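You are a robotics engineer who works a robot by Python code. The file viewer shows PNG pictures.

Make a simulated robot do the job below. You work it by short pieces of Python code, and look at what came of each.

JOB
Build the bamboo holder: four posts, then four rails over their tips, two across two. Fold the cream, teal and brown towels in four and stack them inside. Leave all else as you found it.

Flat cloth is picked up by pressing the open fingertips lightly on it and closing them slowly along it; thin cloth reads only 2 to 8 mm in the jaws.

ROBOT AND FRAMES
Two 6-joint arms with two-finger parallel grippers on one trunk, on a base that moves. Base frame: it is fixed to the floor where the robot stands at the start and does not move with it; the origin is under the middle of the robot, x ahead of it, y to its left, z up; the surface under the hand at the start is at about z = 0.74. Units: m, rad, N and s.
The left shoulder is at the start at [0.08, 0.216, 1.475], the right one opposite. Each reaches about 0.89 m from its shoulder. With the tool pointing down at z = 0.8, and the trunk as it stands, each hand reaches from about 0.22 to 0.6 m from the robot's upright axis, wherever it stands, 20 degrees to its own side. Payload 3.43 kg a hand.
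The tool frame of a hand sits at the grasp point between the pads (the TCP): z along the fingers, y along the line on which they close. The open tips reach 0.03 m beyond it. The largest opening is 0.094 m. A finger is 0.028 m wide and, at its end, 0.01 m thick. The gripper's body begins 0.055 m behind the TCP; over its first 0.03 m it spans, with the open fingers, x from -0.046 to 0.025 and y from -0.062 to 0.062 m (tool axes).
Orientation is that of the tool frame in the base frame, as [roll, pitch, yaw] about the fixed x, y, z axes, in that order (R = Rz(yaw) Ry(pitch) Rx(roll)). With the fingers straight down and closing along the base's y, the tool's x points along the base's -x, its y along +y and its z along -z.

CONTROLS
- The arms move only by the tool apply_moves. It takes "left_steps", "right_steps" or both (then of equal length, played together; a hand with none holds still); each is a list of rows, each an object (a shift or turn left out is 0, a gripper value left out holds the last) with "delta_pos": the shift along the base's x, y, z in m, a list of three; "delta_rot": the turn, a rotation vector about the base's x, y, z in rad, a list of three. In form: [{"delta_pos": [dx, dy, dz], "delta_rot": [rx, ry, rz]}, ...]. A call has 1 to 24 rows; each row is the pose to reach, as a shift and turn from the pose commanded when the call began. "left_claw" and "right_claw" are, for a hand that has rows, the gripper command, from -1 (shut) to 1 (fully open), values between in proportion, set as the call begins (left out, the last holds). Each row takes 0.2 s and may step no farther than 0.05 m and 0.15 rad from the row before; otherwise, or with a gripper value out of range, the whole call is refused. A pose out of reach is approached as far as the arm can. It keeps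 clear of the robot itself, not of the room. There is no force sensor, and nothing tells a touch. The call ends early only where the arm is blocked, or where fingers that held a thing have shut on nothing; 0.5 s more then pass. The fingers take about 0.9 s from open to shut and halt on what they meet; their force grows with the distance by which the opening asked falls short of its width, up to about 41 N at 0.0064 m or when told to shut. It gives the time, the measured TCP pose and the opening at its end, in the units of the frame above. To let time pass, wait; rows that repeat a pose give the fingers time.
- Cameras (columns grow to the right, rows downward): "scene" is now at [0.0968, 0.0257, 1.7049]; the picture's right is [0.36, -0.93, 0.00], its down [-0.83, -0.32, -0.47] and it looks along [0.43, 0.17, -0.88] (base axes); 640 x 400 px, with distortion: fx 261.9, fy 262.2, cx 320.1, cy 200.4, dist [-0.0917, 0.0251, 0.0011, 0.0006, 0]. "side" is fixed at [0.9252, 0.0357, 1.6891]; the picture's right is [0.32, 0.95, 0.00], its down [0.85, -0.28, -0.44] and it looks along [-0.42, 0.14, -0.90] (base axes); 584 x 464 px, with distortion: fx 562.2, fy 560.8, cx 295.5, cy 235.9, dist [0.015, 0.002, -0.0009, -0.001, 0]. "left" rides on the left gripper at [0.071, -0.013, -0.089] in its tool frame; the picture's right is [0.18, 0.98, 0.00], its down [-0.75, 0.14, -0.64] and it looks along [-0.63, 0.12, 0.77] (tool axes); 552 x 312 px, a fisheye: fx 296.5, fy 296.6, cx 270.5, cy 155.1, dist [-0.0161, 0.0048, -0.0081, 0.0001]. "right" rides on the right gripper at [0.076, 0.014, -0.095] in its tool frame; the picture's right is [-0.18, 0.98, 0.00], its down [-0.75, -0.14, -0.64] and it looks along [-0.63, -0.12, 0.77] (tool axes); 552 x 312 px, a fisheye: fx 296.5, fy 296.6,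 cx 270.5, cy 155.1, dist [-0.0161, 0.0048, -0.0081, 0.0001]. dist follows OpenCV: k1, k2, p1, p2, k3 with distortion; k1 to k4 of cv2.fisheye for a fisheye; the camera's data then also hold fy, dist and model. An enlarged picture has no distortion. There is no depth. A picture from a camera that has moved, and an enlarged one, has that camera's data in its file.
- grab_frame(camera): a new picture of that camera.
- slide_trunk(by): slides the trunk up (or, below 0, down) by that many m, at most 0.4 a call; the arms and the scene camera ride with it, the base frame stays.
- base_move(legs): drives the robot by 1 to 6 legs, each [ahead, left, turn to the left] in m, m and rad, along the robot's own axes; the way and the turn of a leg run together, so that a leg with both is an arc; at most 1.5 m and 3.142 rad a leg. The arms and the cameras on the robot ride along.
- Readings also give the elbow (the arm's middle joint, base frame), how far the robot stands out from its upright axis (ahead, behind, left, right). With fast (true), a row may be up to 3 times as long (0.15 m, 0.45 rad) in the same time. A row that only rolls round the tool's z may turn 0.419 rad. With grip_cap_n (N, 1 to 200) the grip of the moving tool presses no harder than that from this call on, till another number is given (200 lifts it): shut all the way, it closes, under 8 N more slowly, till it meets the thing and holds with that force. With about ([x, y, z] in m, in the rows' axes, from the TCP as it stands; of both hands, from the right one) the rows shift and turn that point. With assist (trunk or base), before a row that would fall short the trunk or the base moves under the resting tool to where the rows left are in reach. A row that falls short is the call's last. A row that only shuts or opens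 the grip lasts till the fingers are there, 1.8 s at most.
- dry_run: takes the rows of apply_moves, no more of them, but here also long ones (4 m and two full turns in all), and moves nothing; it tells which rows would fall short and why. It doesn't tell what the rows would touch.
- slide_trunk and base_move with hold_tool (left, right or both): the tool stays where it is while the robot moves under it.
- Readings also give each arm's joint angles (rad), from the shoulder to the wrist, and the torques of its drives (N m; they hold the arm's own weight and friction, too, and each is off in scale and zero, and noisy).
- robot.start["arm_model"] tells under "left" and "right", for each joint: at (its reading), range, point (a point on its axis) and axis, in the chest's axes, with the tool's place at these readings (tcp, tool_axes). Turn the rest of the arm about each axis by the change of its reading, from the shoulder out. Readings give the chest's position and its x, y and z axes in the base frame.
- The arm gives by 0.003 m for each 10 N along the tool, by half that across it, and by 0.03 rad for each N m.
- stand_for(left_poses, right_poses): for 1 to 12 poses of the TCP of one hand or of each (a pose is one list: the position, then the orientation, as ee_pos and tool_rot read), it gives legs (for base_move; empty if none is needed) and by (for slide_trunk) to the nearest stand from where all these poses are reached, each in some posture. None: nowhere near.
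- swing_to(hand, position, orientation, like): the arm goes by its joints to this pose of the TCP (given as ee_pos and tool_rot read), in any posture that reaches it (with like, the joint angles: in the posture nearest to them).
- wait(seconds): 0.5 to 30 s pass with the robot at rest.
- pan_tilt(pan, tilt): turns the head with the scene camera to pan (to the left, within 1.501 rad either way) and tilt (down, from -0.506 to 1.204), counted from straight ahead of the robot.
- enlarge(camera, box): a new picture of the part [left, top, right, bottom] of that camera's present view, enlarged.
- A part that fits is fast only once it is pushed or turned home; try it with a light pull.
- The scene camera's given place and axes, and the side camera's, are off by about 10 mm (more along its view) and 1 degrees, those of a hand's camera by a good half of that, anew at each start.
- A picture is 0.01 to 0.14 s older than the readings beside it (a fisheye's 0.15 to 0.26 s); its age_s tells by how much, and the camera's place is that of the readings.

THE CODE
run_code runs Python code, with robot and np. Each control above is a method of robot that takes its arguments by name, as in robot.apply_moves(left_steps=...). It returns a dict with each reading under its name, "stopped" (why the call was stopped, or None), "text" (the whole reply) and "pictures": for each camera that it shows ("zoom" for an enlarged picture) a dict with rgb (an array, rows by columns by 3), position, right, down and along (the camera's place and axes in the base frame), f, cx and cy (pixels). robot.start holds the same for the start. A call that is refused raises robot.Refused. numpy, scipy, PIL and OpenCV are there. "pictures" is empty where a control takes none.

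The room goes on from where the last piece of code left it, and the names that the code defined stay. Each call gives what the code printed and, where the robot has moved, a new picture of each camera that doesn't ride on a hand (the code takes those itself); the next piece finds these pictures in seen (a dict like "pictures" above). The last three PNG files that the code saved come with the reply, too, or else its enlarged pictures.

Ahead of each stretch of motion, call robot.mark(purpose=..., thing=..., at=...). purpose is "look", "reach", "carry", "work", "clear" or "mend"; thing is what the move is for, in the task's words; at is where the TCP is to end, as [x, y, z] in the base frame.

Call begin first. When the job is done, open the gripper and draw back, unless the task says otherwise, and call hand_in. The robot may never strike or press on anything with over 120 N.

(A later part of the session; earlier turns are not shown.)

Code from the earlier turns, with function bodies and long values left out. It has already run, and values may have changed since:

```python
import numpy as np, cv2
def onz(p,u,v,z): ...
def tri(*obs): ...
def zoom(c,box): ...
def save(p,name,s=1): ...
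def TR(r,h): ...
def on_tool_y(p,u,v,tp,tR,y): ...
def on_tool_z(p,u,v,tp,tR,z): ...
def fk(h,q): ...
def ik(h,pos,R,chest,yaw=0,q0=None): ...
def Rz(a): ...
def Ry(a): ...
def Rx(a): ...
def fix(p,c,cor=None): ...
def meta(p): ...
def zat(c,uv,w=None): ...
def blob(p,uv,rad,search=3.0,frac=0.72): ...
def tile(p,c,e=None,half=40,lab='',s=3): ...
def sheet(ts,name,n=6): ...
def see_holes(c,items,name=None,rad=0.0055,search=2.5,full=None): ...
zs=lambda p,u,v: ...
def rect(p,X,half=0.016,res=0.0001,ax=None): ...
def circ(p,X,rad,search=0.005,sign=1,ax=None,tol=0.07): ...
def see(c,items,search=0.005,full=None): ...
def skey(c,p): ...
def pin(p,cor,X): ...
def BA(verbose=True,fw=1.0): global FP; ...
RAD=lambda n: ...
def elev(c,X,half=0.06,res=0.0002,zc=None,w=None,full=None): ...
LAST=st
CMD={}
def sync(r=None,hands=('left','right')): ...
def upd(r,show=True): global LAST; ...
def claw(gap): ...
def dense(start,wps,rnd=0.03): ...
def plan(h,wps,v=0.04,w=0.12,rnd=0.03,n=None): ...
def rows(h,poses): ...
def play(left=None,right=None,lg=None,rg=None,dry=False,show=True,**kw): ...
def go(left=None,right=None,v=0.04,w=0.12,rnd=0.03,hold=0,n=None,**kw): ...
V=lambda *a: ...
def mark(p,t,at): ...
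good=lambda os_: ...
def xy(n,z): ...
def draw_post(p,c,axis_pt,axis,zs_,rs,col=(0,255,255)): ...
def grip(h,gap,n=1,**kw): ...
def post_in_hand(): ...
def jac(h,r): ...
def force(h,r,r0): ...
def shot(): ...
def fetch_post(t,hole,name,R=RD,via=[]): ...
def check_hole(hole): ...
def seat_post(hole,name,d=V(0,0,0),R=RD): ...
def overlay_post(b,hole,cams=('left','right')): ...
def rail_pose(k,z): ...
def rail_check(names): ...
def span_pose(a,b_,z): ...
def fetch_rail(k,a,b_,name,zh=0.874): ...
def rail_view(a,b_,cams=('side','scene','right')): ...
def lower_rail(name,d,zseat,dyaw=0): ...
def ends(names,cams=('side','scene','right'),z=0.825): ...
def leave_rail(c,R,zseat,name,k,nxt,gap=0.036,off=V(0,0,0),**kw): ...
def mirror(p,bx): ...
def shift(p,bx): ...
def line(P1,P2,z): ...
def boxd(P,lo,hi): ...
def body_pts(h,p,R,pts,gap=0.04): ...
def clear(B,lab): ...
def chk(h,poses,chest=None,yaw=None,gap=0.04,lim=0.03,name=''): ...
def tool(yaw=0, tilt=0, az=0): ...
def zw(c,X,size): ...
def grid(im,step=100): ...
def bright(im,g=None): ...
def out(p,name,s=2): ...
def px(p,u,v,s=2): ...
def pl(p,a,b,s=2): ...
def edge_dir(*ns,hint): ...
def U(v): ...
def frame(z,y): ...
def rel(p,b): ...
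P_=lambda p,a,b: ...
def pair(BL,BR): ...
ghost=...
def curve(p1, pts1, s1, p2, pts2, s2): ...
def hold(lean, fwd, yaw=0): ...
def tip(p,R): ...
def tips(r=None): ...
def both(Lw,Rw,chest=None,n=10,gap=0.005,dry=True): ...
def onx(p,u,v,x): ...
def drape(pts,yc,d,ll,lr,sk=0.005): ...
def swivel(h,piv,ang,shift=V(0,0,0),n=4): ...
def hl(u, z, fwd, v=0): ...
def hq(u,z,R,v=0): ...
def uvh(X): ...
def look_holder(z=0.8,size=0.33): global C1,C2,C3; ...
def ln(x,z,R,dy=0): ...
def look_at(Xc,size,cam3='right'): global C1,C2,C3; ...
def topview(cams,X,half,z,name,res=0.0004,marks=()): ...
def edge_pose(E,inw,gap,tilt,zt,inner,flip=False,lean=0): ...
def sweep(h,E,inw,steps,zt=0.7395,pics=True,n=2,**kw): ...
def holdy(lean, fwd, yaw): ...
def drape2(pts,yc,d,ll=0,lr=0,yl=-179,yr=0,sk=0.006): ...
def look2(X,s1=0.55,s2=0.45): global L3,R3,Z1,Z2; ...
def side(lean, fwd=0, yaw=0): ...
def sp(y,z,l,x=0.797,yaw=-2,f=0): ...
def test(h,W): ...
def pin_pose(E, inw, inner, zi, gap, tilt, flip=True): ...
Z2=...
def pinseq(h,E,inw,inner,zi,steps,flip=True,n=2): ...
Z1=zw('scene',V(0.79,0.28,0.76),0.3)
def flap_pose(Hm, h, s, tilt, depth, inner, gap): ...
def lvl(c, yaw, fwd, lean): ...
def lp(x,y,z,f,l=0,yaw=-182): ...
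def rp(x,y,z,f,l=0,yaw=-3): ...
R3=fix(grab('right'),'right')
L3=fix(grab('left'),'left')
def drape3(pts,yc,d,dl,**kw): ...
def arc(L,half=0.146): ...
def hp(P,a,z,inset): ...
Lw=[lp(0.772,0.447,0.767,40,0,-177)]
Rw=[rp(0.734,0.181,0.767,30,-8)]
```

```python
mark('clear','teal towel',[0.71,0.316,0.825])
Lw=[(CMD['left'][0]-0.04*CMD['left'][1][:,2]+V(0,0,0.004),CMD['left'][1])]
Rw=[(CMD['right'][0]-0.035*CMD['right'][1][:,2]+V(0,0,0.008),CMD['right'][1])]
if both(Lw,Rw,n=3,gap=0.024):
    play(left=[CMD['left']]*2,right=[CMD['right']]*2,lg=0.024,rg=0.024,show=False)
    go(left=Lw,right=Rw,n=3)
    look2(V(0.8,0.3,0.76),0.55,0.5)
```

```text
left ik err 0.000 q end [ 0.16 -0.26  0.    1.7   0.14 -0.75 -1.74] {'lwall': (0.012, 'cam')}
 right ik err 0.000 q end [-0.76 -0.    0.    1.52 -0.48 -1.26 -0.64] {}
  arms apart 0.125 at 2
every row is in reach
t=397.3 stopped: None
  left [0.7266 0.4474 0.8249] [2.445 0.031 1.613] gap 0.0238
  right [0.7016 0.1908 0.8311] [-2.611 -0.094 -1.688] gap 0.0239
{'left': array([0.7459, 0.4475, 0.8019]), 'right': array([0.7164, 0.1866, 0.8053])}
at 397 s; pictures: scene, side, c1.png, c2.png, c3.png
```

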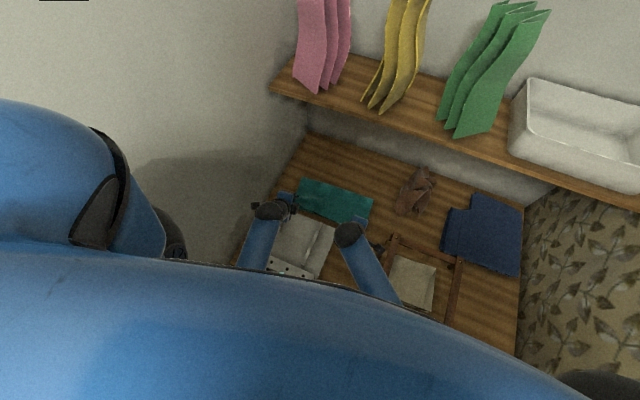

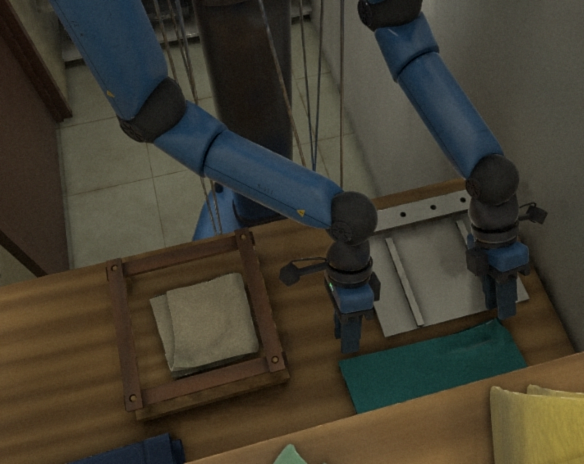

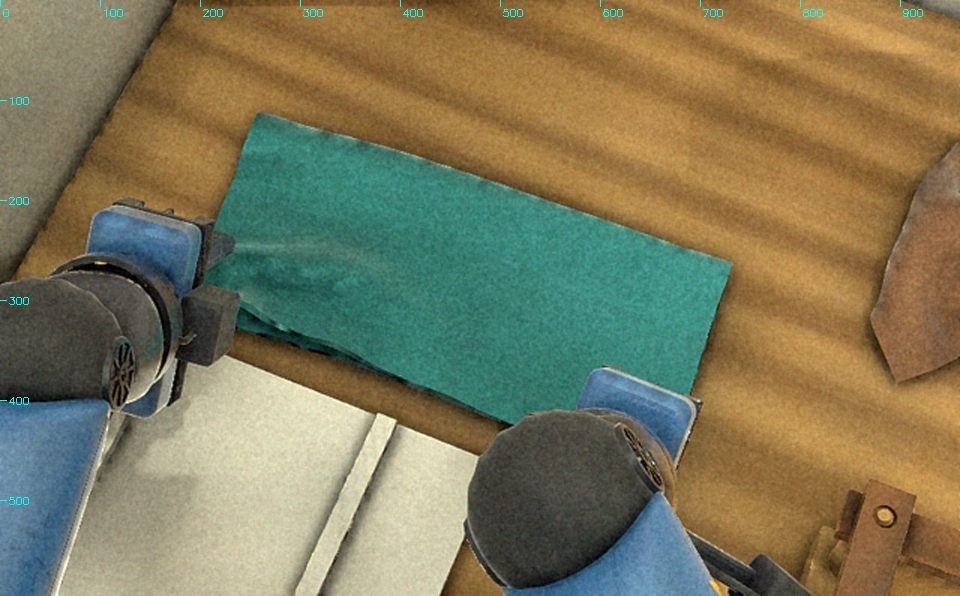

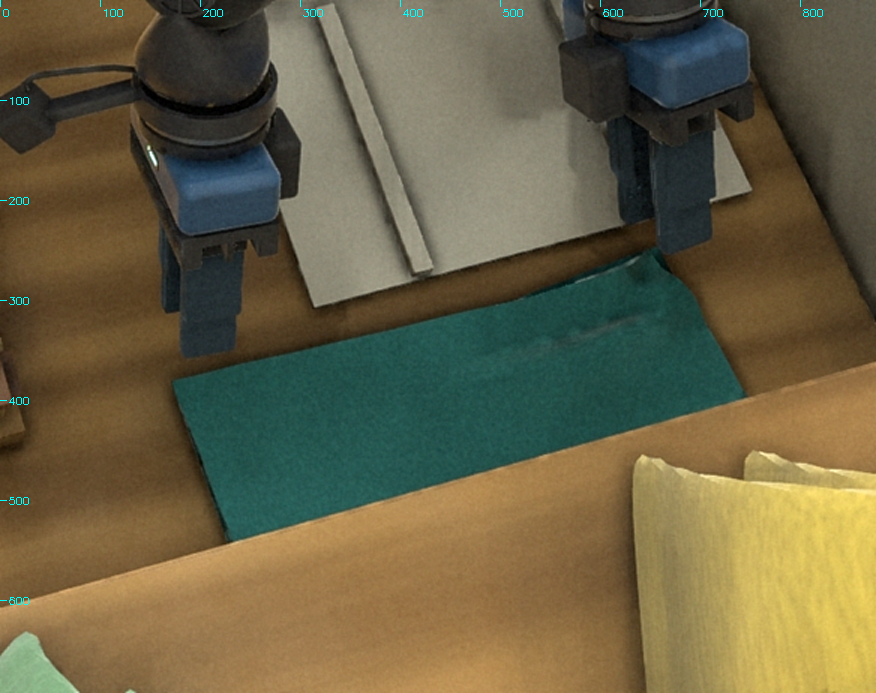

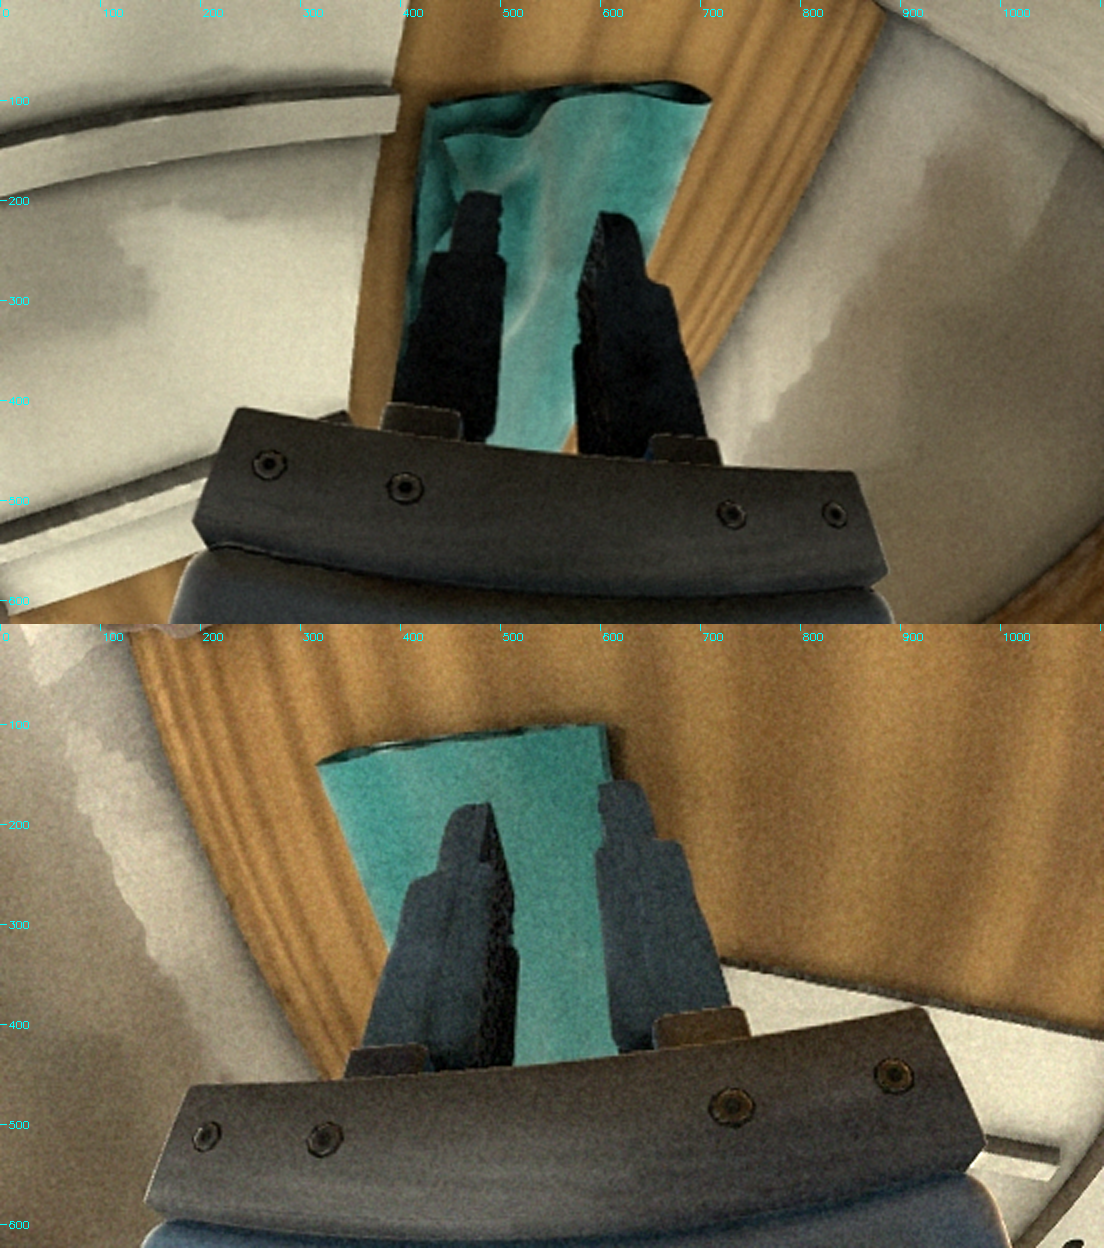

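```python
print('FL',tri(px(Z1,259,113,1.5),px(L3,711,100)),onz(*px(L3,711,100),0.748))
print('FR',tri(px(Z1,732,265,1.5),px(R3,318,140)),onz(*px(R3,318,140),0.748))
print('A',tri(px(Z2,174,380,1.5),px(R3,603,103)))
print('B',tri(px(Z2,657,249,1.5),px(L3,427,104)),onz(*px(L3,427,104),0.745))
print('Btop',tri(px(Z2,645,254,1.5),px(L3,441,138)))
for uv in ((500,93),(560,87),(620,83),(670,82),(520,134),(560,100),(620,93),(670,99)): print(uv,onz(*px(L3,*uv),0.745).round(3),onz(*px(L3,*uv),0.755).round(3))
z=fix(zoom('left',[190,20,380,130]),'left');out(z,'c3.png',2)
print(LAST['chest position'],LAST['left_joint angles'],LAST['right_joint angles'])
```

```text
FL (array([0.8754, 0.4684, 0.7584]), [0.0, 0.0]) [0.8938 0.4632 0.748 ]
FR (array([0.8727, 0.1704, 0.7577]), [0.0002, 0.0002]) [0.8876 0.1731 0.748 ]
A (array([0.7279, 0.1731, 0.7484]), [0.0004, 0.0004])
B (array([0.7423, 0.4646, 0.7408]), [0.0013, 0.0013]) [0.7384 0.4658 0.745 ]
Btop (array([0.7446, 0.4545, 0.7472]), [0.0004, 0.0004])
(500, 93) [0.766 0.468 0.745] [0.758 0.472 0.755]
(560, 87) [0.793 0.469 0.745] [0.783 0.473 0.755]
(620, 83) [0.826 0.47  0.745] [0.813 0.474 0.755]
(670, 82) [0.859 0.471 0.745] [0.844 0.475 0.755]
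(520, 134) [0.78  0.451 0.745] [0.77  0.456 0.755]
(560, 100) [0.795 0.464 0.745] [0.785 0.468 0.755]
(620, 93) [0.828 0.466 0.745] [0.815 0.47  0.755]
(670, 99) [0.864 0.462 0.745] [0.849 0.467 0.755]
[0.2655, 0.1939, 1.4204] [0.159, -0.264, 0.0, 1.702, 0.138, -0.752, -1.735] [-0.763, 0.0, 0.0, 1.527, -0.478, -1.265, -0.639]
at 397 s; pictures: c3.png
```

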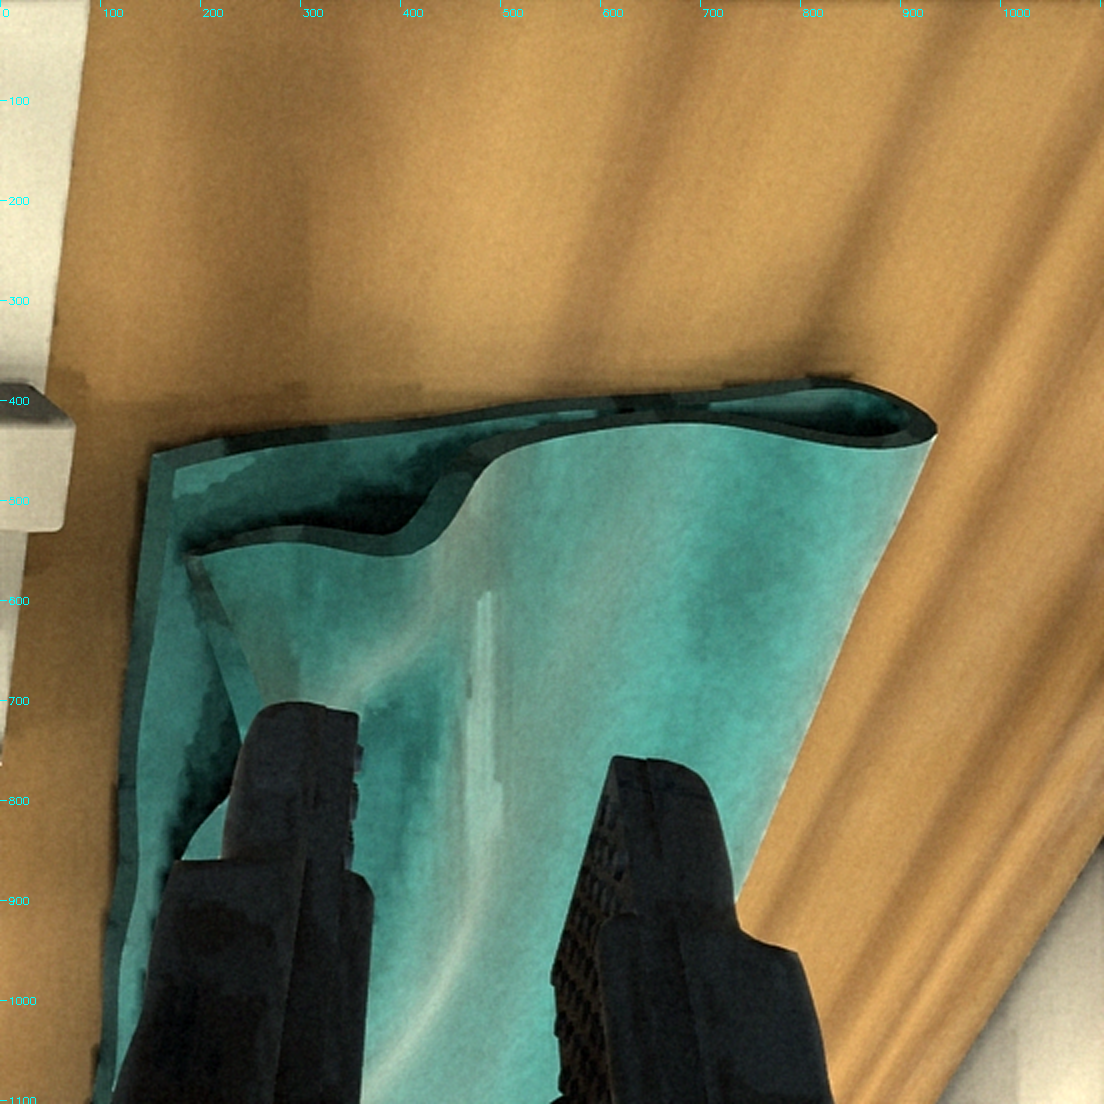

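```python
EL=V(0.810,0.469,0);iL=V(0.02,-1,0);iL/=np.linalg.norm(iL)
G=edge_pose(EL,iL,0.070,4.7,0.739,0.061,flip=True)
G2=edge_pose(EL,iL,0.01,12,0.739,0.055,flip=True)
ES=V(0.806,0.323,0);iS=V(0,-1,0)
W=[G,G2,sp(0.415,0.78,-6,0.81),sp(0.365,0.82,6,0.808),sp(0.32,0.828,16,0.806),sp(0.275,0.806,24,0.804),sp(0.240,0.780,30,0.802),sp(0.185,0.785,27,0.8),pin_pose(ES,iS,0.043,0.7545,0.050,13),sp(0.268,0.81,-20),sp(0.235,0.875,-30)]
W2=[sp(0.12,1.02,-32,0.72),sp(-0.02,1.02,-32,0.612),sp(-0.05,0.985,-30,0.602),sp(-0.115,0.93,-36,0.596,-3),sp(-0.072,0.92,-34,0.596),sp(0.0,0.848,-18,0.6),sp(0.018,0.815,-8,0.602)]
for cz in (1.35,1.38,1.40,1.42):
    ch=V(0.2655,0.1939,cz);print(cz)
    chk('left',W,ch,gap=0.05);chk('left',W2,ch,gap=0.012)
test('left',[(G[0]+V(0,0,0.04),G[1]),G,G2])
```

```text
1.35
 left ik err 0.000 q end [-0.12  0.31  0.    1.58  0.54 -1.8   0.24] {'table': (0.013, 'finger')}
 left ik err 0.007 q end [-0.94  0.24  0.    1.57  0.09 -1.7   0.93] {'holder': (0.017, 'finger')}
1.38
 left ik err 0.000 q end [-0.12  0.29  0.    1.5   0.53 -1.72  0.19] {'table': (0.013, 'finger')}
 left ik err 0.000 q end [-0.94  0.24  0.    1.49  0.09 -1.61  0.92] {'holder': (0.017, 'finger')}
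1.4
 left ik err 0.088 q end [-0.09  0.98  0.    0.03  0.61 -1.38 -0.26] {'shelf': (0.017, 'fore'), 'table': (0.013, 'finger')}
 left ik err 0.000 q end [-0.94  0.24  0.    1.42  0.09 -1.55  0.92] {'holder': (0.017, 'finger')}
1.42
 left ik err 0.080 q end [-0.09  0.95  0.    0.03  0.62 -1.32 -0.28] {'shelf': (0.018, 'fore'), 'table': (0.013, 'finger')}
 left ik err 0.000 q end [-0.94  0.24  0.    1.36  0.09 -1.48  0.91] {'holder': (0.017, 'finger')}
left every row is in reach
at 397 s; pictures: scene, side
```

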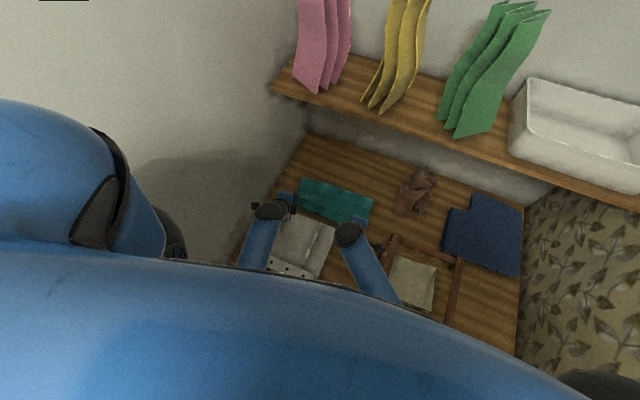

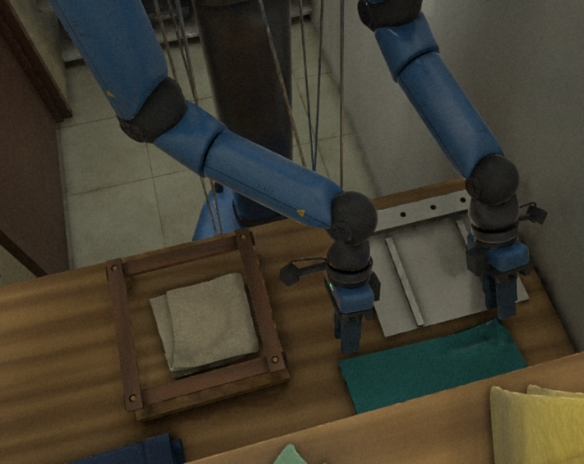

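```python
ch=V(0.2655,0.1939,1.42)
for i,w in enumerate(W): chk('left',[w],ch,gap=0.05,name=str(i),lim=0.04)
test('left',[(G[0]+V(0,0,0.04),G[1])]+W)
test('left',[(G[0]+V(0,0,0.04),G[1]),sp(0.235,0.875,-30,0.77)]+W2)
```

```text
0 left ik err 0.000 q end [ 0.12  0.39  0.    0.91  0.08 -1.3  -0.12] {'table': (0.019, 'finger')}
1 left ik err 0.000 q end [ 0.13  0.4   0.    0.87  0.22 -1.3  -0.17] {'table': (0.013, 'finger')}
2 left ik err 0.000 q end [ 0.07  0.34  0.    1.11  0.11 -1.46 -0.11] {}
3 left ik err 0.000 q end [-0.14  0.31  0.    1.27 -0.1  -1.59  0.11] {}
4 left ik err 0.000 q end [-0.32  0.37  0.    1.19 -0.27 -1.64  0.28] {}
5 left ik err 0.000 q end [-0.46  0.49  0.    0.88 -0.38 -1.56  0.47] {}
6 left ik err 0.004 q end [-0.56  0.78  0.    0.22 -0.46 -1.3   0.72] {'table': (0.039, 'finger')}
7 left ik err 0.013 q end [-0.62  0.81  0.    0.22 -0.39 -1.28  0.75] {'holder': (0.033, 'cam')}
8 left ik err 0.000 q end [-0.11  0.37  0.    0.94  0.23 -1.29  0.05] {'table': (0.02, 'finger')}
9 left ik err 0.000 q end [-0.13  0.3   0.    1.22  0.35 -1.49  0.07] {}
10 left ik err 0.000 q end [-0.12  0.29  0.    1.39  0.52 -1.61  0.13] {}
left left hand would fall short: row 7, 8, 9, 10 (row 7: the arm would meet the other arm; short by 0.01 m and 0.017 rad; another posture of the arm reaches the last pose; with assist the robot looks for a place from which the rows are in reach)
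left left hand would fall short: row 6, 7, 8, 9 (row 6: the arm would meet the other arm; short by 0.013 m and 0.017 rad; the last pose is in reach with the trunk moved by -0.1 m; with assist the robot looks for a place from which the rows are in reach)
at 397 s; pictures: scene, side
```

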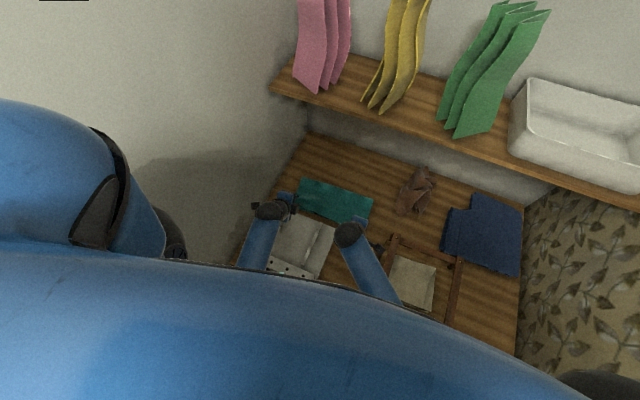

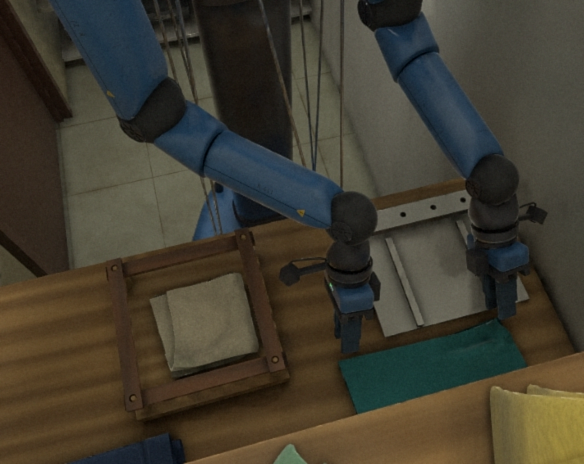

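```python
dzT=0.05
Lw=[(G[0]+V(0,0,0.03+dzT),G[1])]
RP=(V(0.667,-0.20,0.957+dzT),tool(70,25,0))
Rw=[(V(0.70,0.12,0.93),rp(0.7,0.12,0.9,28,-4,-8)[1]),RP]
print(both(Lw,Rw,n=14,gap=0.07))
print(plan('left',Lw),plan('right',Rw))
```

```text
left ik err 0.000 q end [ 0.12  0.32  0.    1.27  0.08 -1.6  -0.09] {'lwall': (0.016, 'cam')}
 right ik err 0.000 q end [ 0.64 -0.08  0.    2.21  0.26 -1.76 -1.77] {}
  arms apart 0.133 at 0
every row is in reach
True
16 13
at 397 s; pictures: scene, side
```

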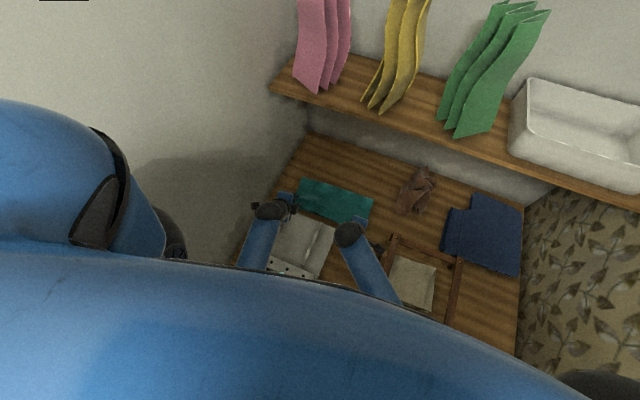

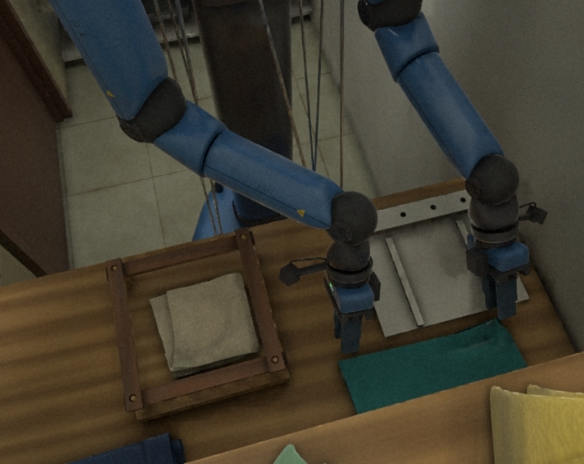

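```python
mark('reach','teal towel',G[0])
go(left=Lw,right=Rw,w=0.135,lg=0.070,rg=0.045,show=False)
r=robot.slide_trunk(by=-dzT);upd(r);sync()
print(LAST['chest position'])
look2(V(0.85,0.25,0.76),0.7,0.5)
z=fix(zoom('left',[170,20,390,240]),'left');out(ghost(z,'left',G[0],G[1],0.07),'c2.png',1.5)
```

```text
t=401.7 stopped: None
  left [0.8105 0.4454 0.8034] [-3.063  0.    -3.126] gap 0.0701
  right [ 0.6667 -0.2002  0.9581] [-2.73   0.14  -1.888] gap 0.0449
[0.265, 0.1937, 1.37]
{'left': array([0.8105, 0.443 , 0.7735]), 'right': array([ 0.6793, -0.2003,  0.9309])}
at 402 s; pictures: scene, side, c1.png, c3.png, c2.png
```

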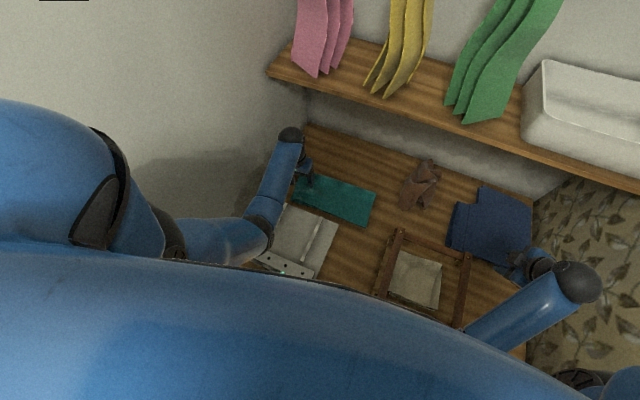

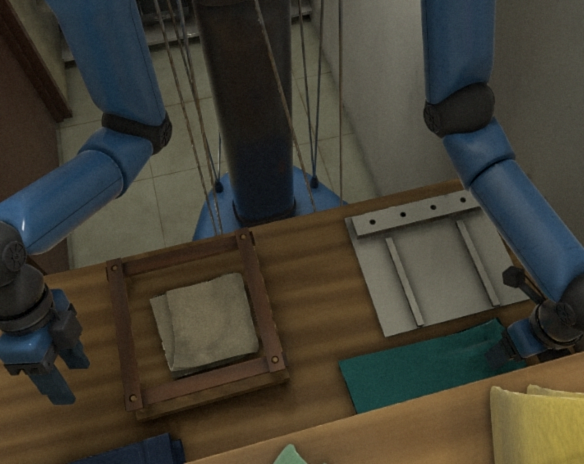

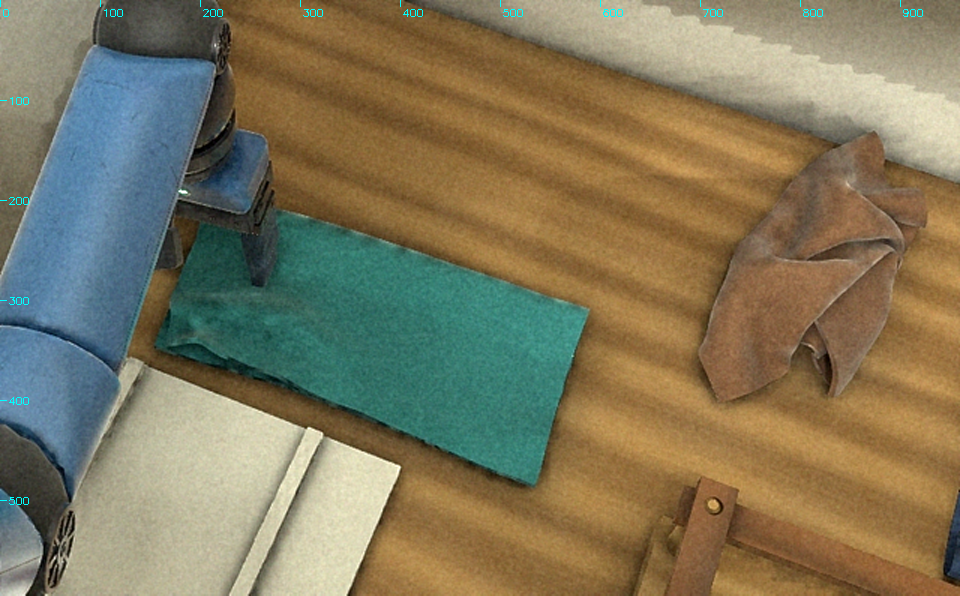

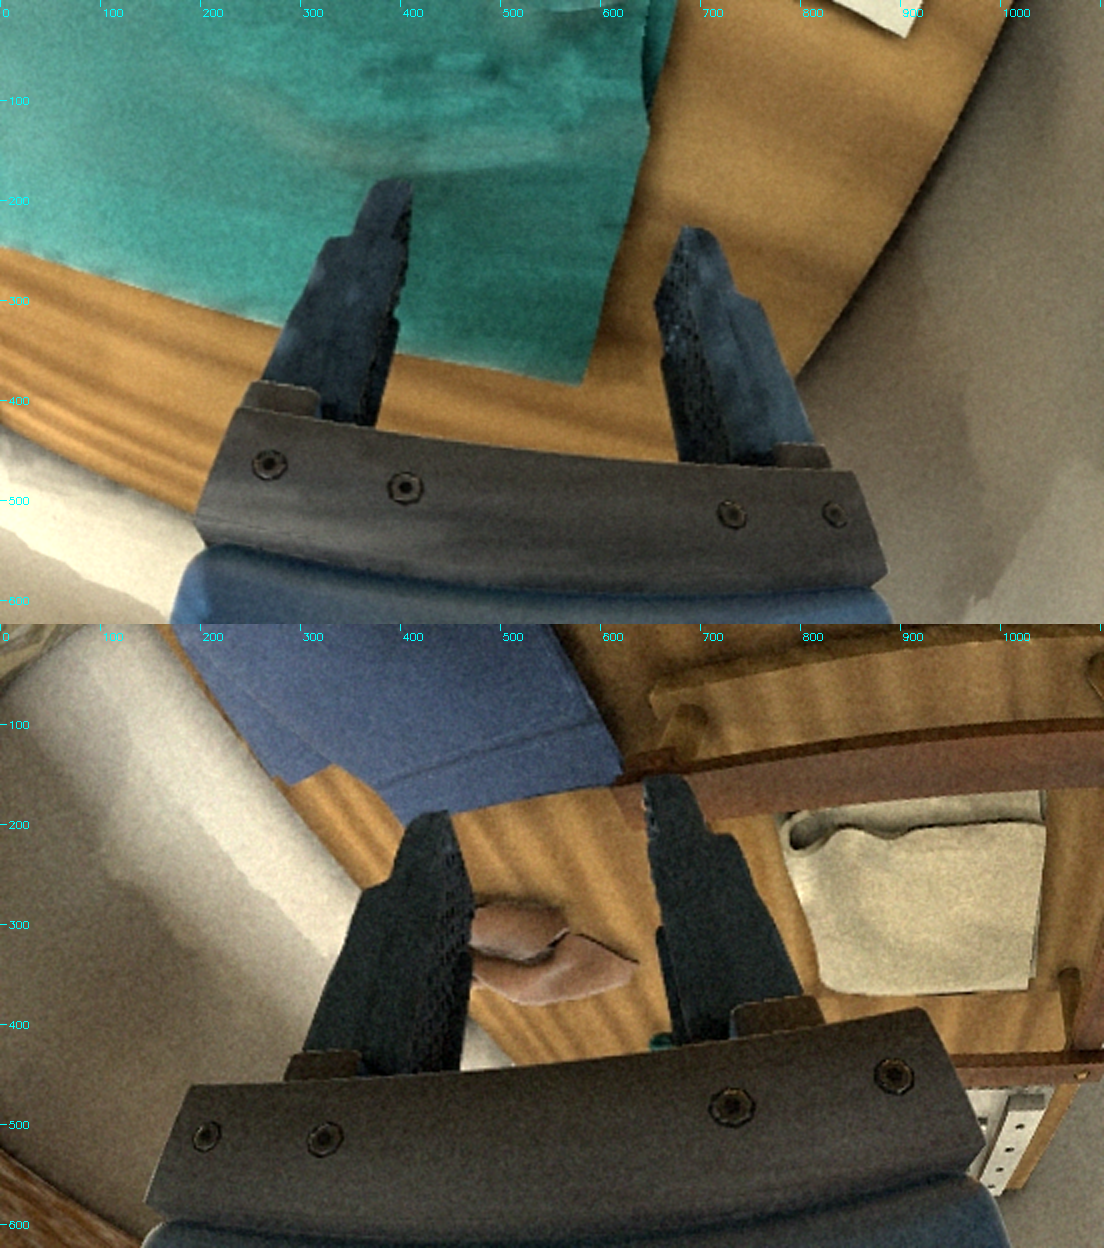

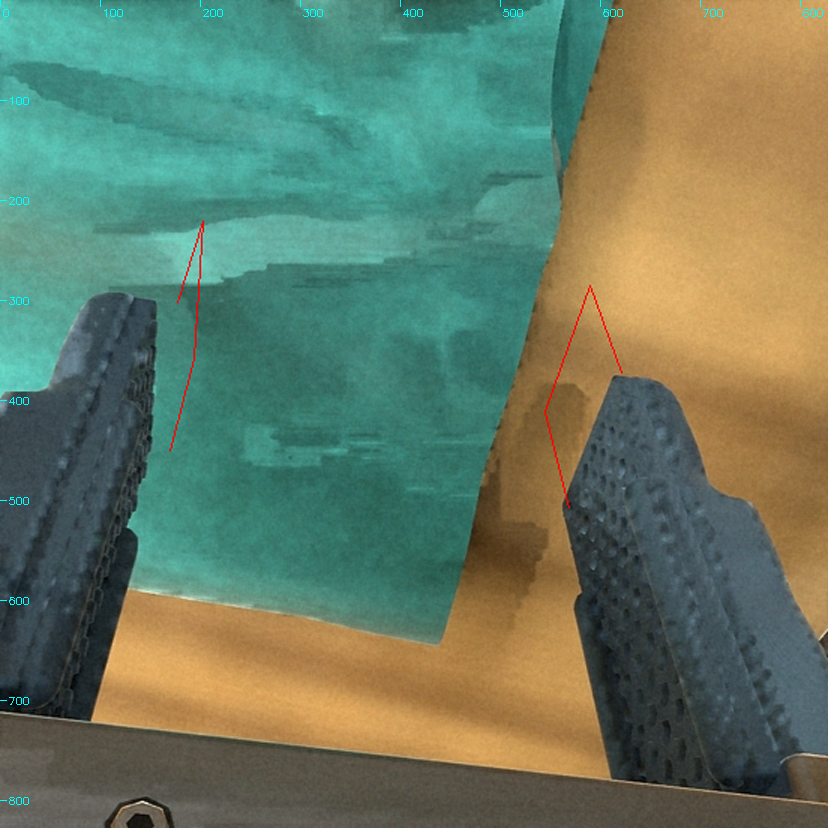

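```python
import linecache
EL=V(0.811,0.469,0)
G=pin_pose(EL,iL,0.043,0.7455,0.050,7)
go(left=[G],lg=0.050,n=4,show=False);print(np.array(LAST['left_ee_pos'])-G[0],LAST['left_finger_gap'])
im0=bright(zoom('left',[190,0,380,190])['rgb'])
pinseq('left',EL,iL,0.043,0.7455,[(0.039,8.5)],n=3)
im1=bright(zoom('left',[190,0,380,190])['rgb'])
save(np.hstack([im0,im1]),'c3.png')
out(zw('scene',V(0.81,0.44,0.76),0.25),'c1.png',1.5)
```

```text
[-0.0007 -0.0007  0.0018] 0.0502
0.039 0.0296 [-0.0005  0.0001  0.0012]
at 404 s; pictures: scene, side, c3.png, c1.png
```

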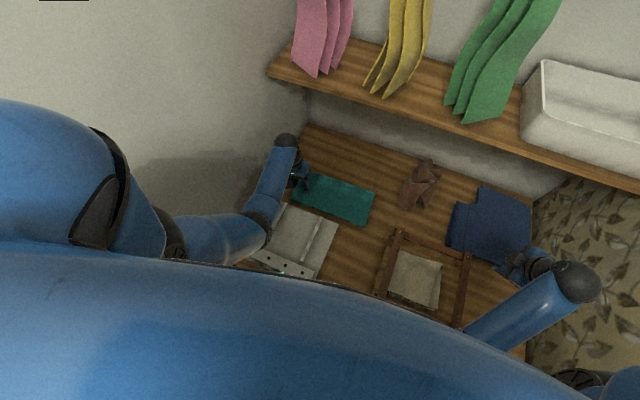

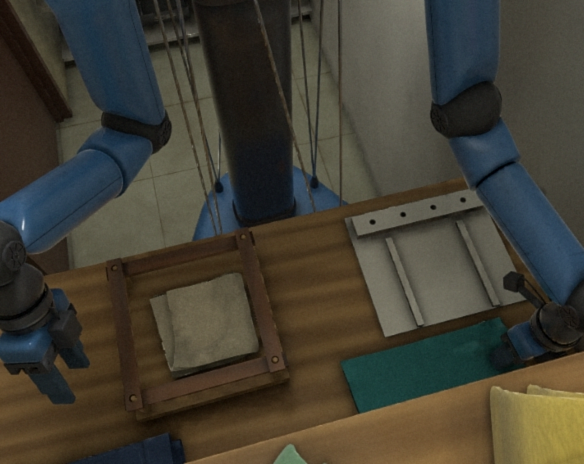

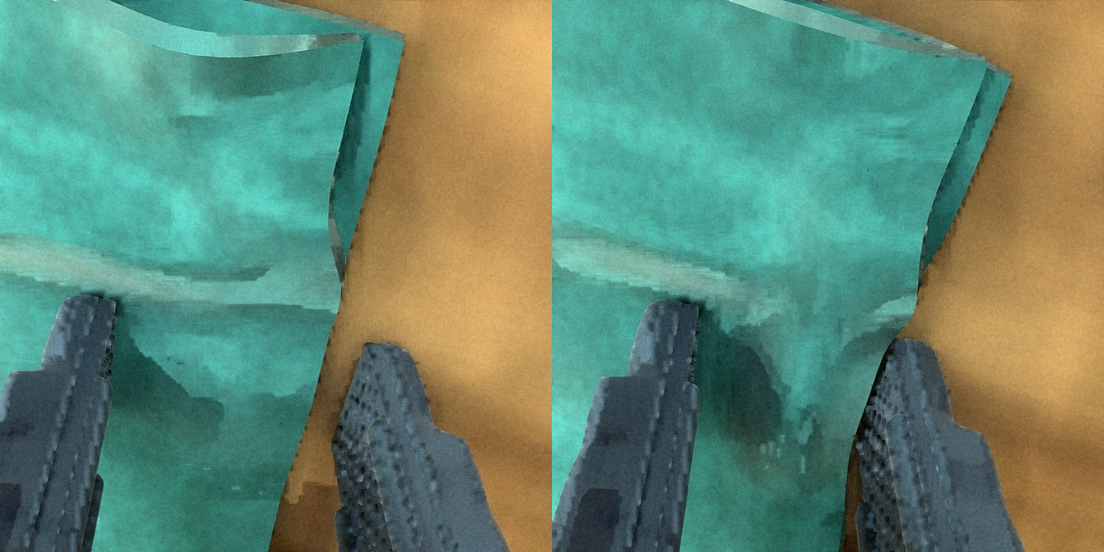

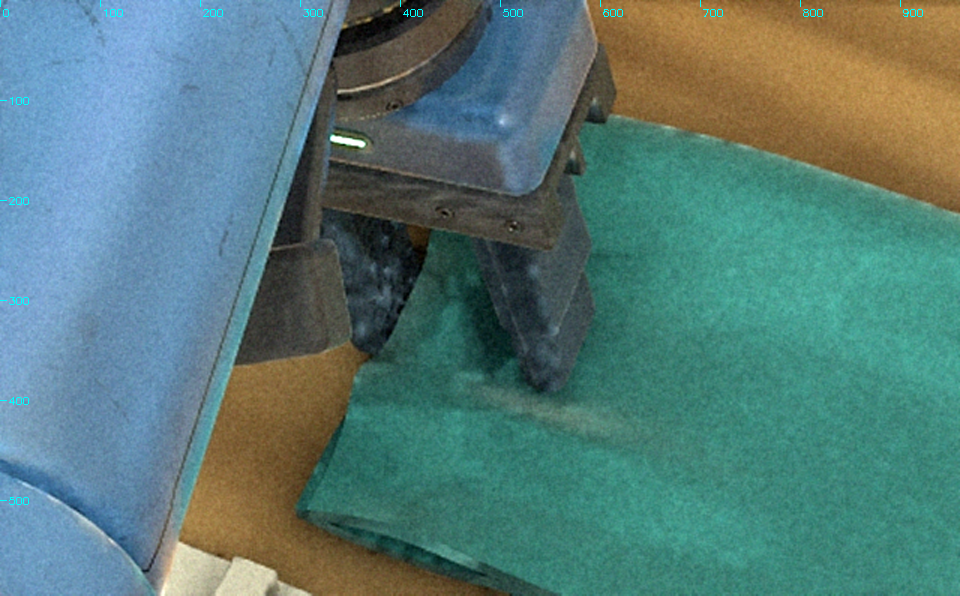

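```python
r=robot.grab_frame(camera='left');print(r['text'][:900])
save(bright(zoom('left',[190,0,380,190])['rgb']),'c3.png')
```

```text
taken
at 404 s; pictures: c3.png
```

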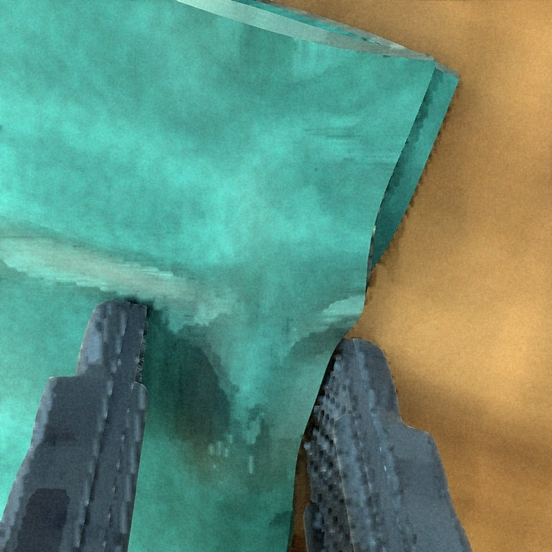

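```python
pinseq('left',EL,iL,0.043,0.7455,[(0.034,-10)],n=4)
im0=bright(zoom('left',[190,0,380,190])['rgb']);im1=bright(zoom('left',[260,70,360,170])['rgb'])
save(np.hstack([im0,im1]),'c3.png')
out(zw('scene',V(0.81,0.44,0.76),0.25),'c1.png',1.5)
```

```text
0.034 0.0342 [0.0001 0.0014 0.0018]
at 406 s; pictures: scene, side, c3.png, c1.png
```

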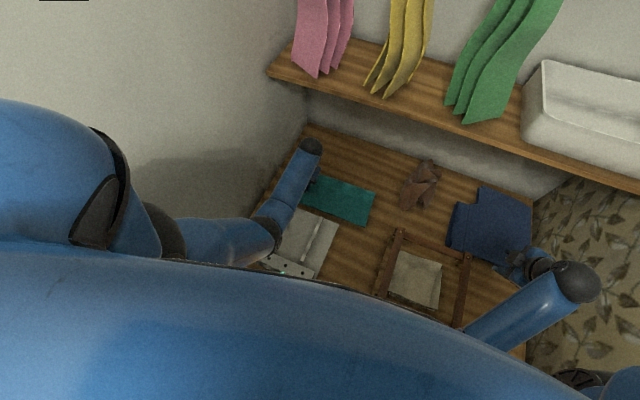

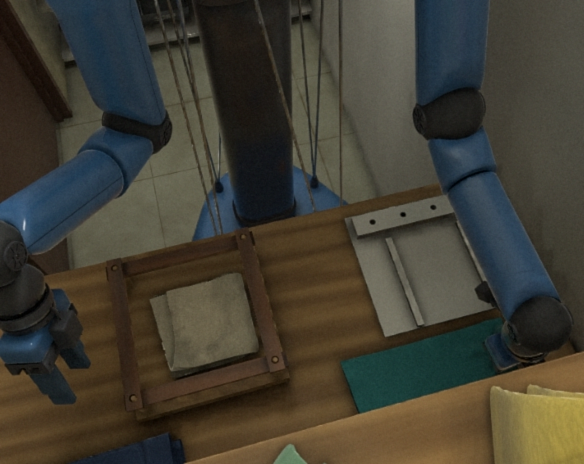

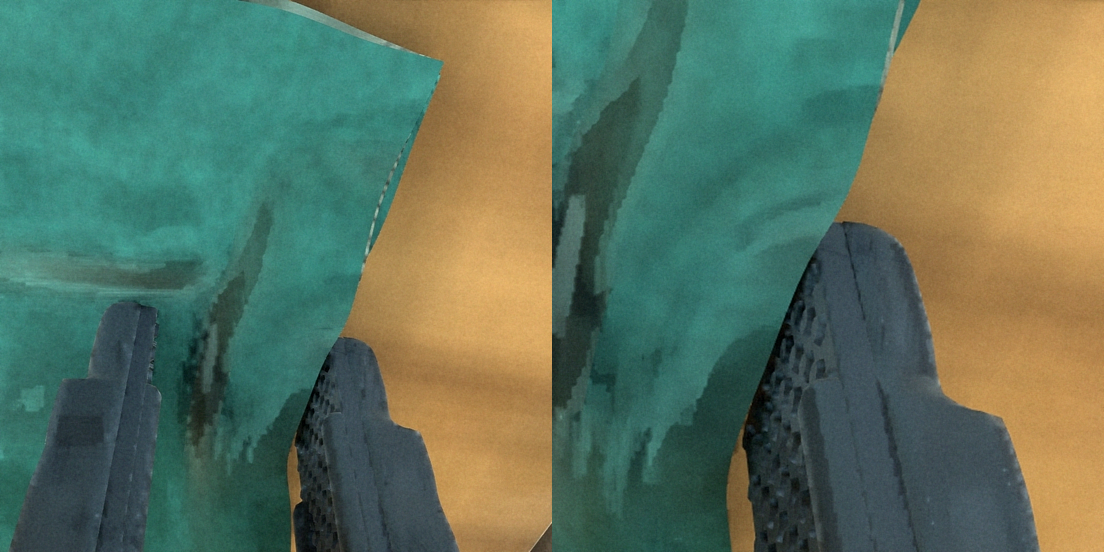

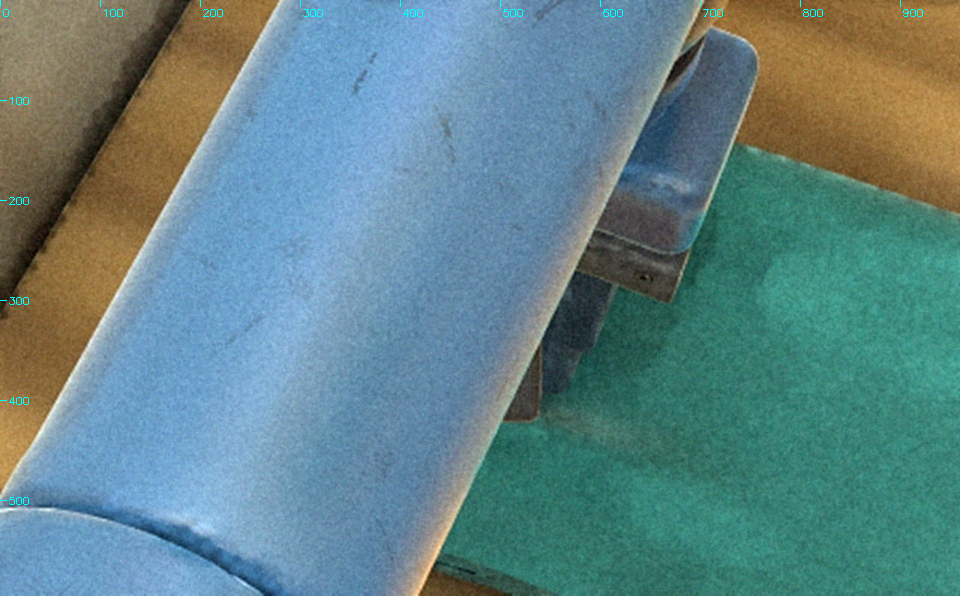

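```python
pinseq('left',EL,iL,0.043,0.7455,[(0.024,-2),(0,10)],n=3)
out(zw('scene',V(0.81,0.44,0.76),0.25),'c1.png',1.5)
out(zw('side',V(0.81,0.44,0.76),0.25),'c2.png',1.5)
```

```text
0.024 0.0238 [0.0004 0.0012 0.0011]
0 0.0099 [0.0006 0.0013 0.0022]
at 408 s; pictures: scene, side, c3.png, c1.png, c2.png
```

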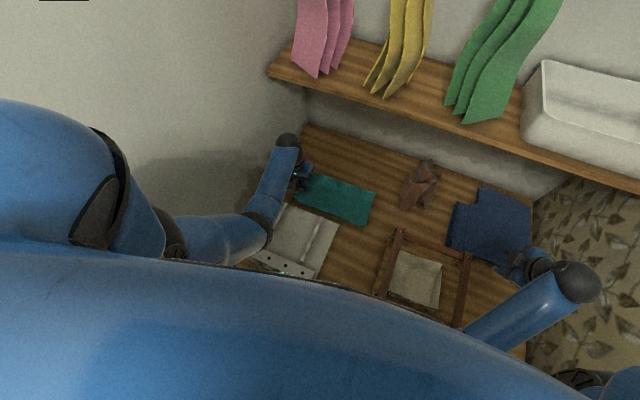

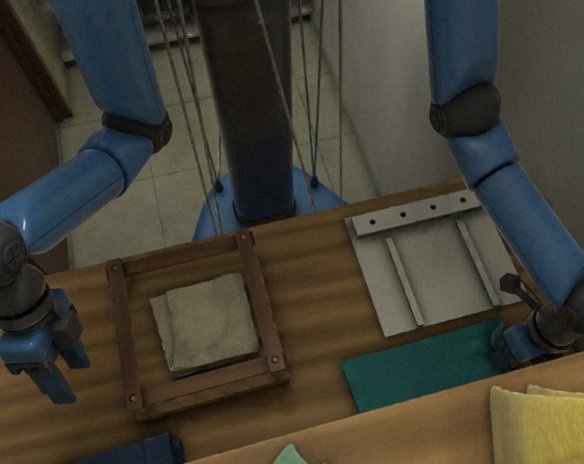

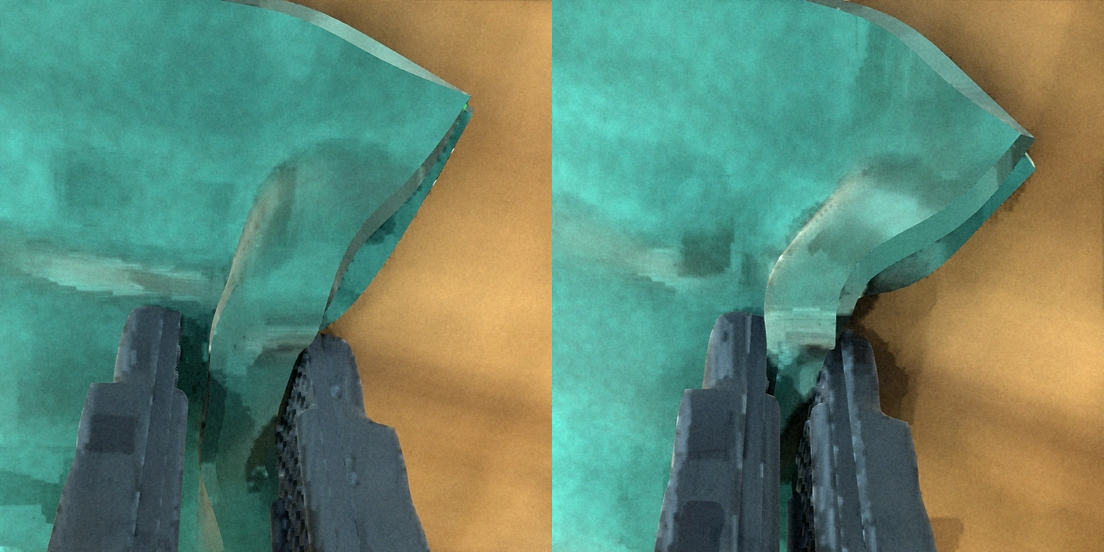

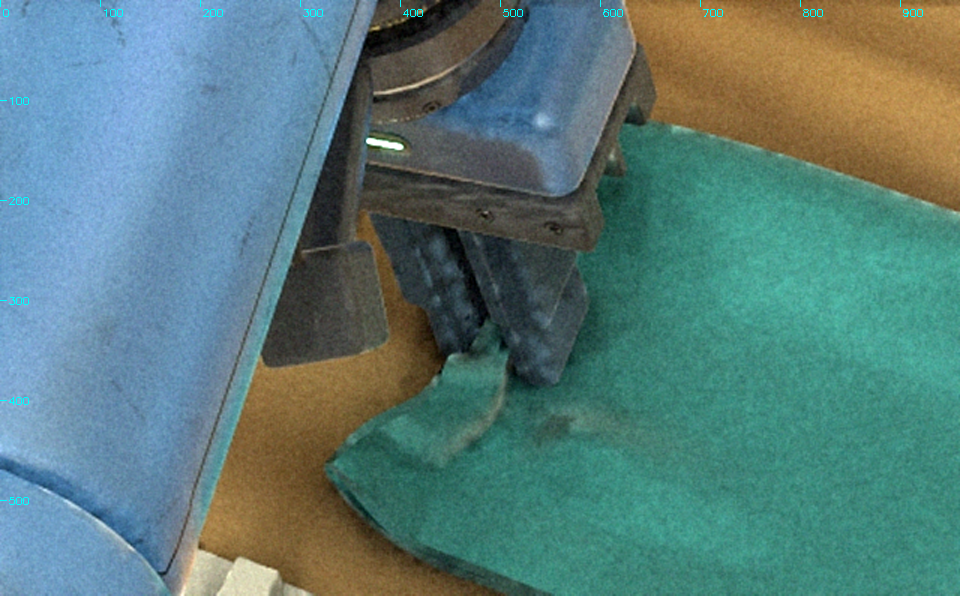

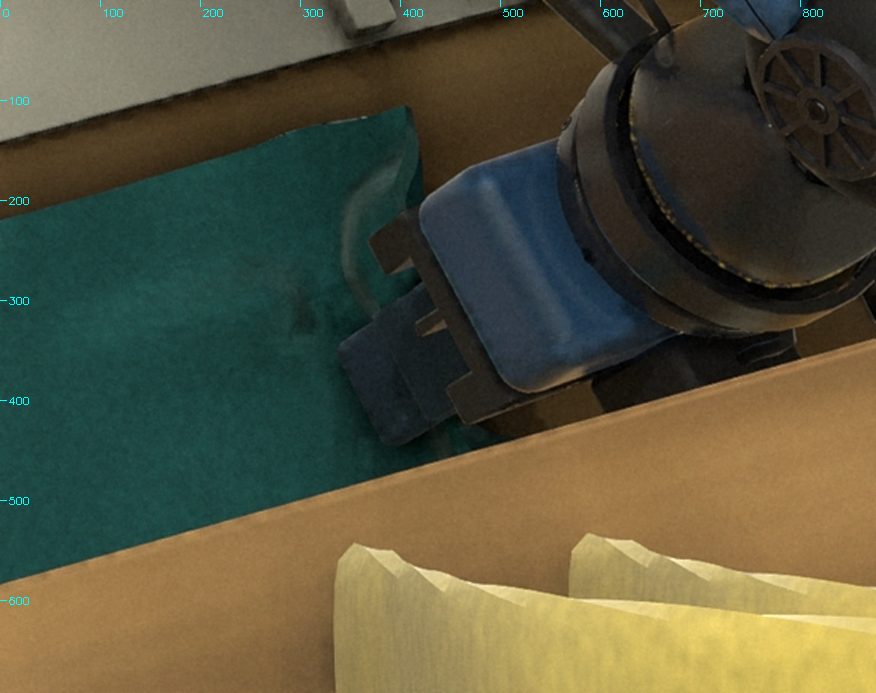

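```python
W=[sp(0.428,0.78,-6,0.8105,0.5),sp(0.374,0.831,6,0.809,0),sp(0.32,0.843,16,0.807,-0.5),sp(0.265,0.816,24,0.805,-1)]
chk('left',plan('left',W,n=8),gap=0.012)
if 'every row' in go(left=W+[sp(0.222,0.78,30,0.803,-1.5),sp(0.17,0.785,27,0.803,-1.5)],dry=True)['text']:
    mark('work','teal towel',sp(0.222,0.78,30,0.803)[0])
    go(left=W,v=0.022,rnd=0.02)
look2(V(0.80,0.28,0.77),0.4,0.35)
```

```text
left ik err 0.000 q end [-0.48  0.47  0.    1.11 -0.38 -1.76  0.43] {}
every row is in reach
t=411.2 stopped: None
  left [0.8047 0.2528 0.8426] [2.73  0.    3.122] gap 0.008
  right [ 0.6674 -0.1999  0.9574] [-2.73   0.14  -1.888] gap 0.0449
{'left': array([0.8049, 0.2648, 0.8151]), 'right': array([ 0.68  , -0.2   ,  0.9302])}
at 412 s; pictures: scene, side, c1.png, c2.png, c3.png
```

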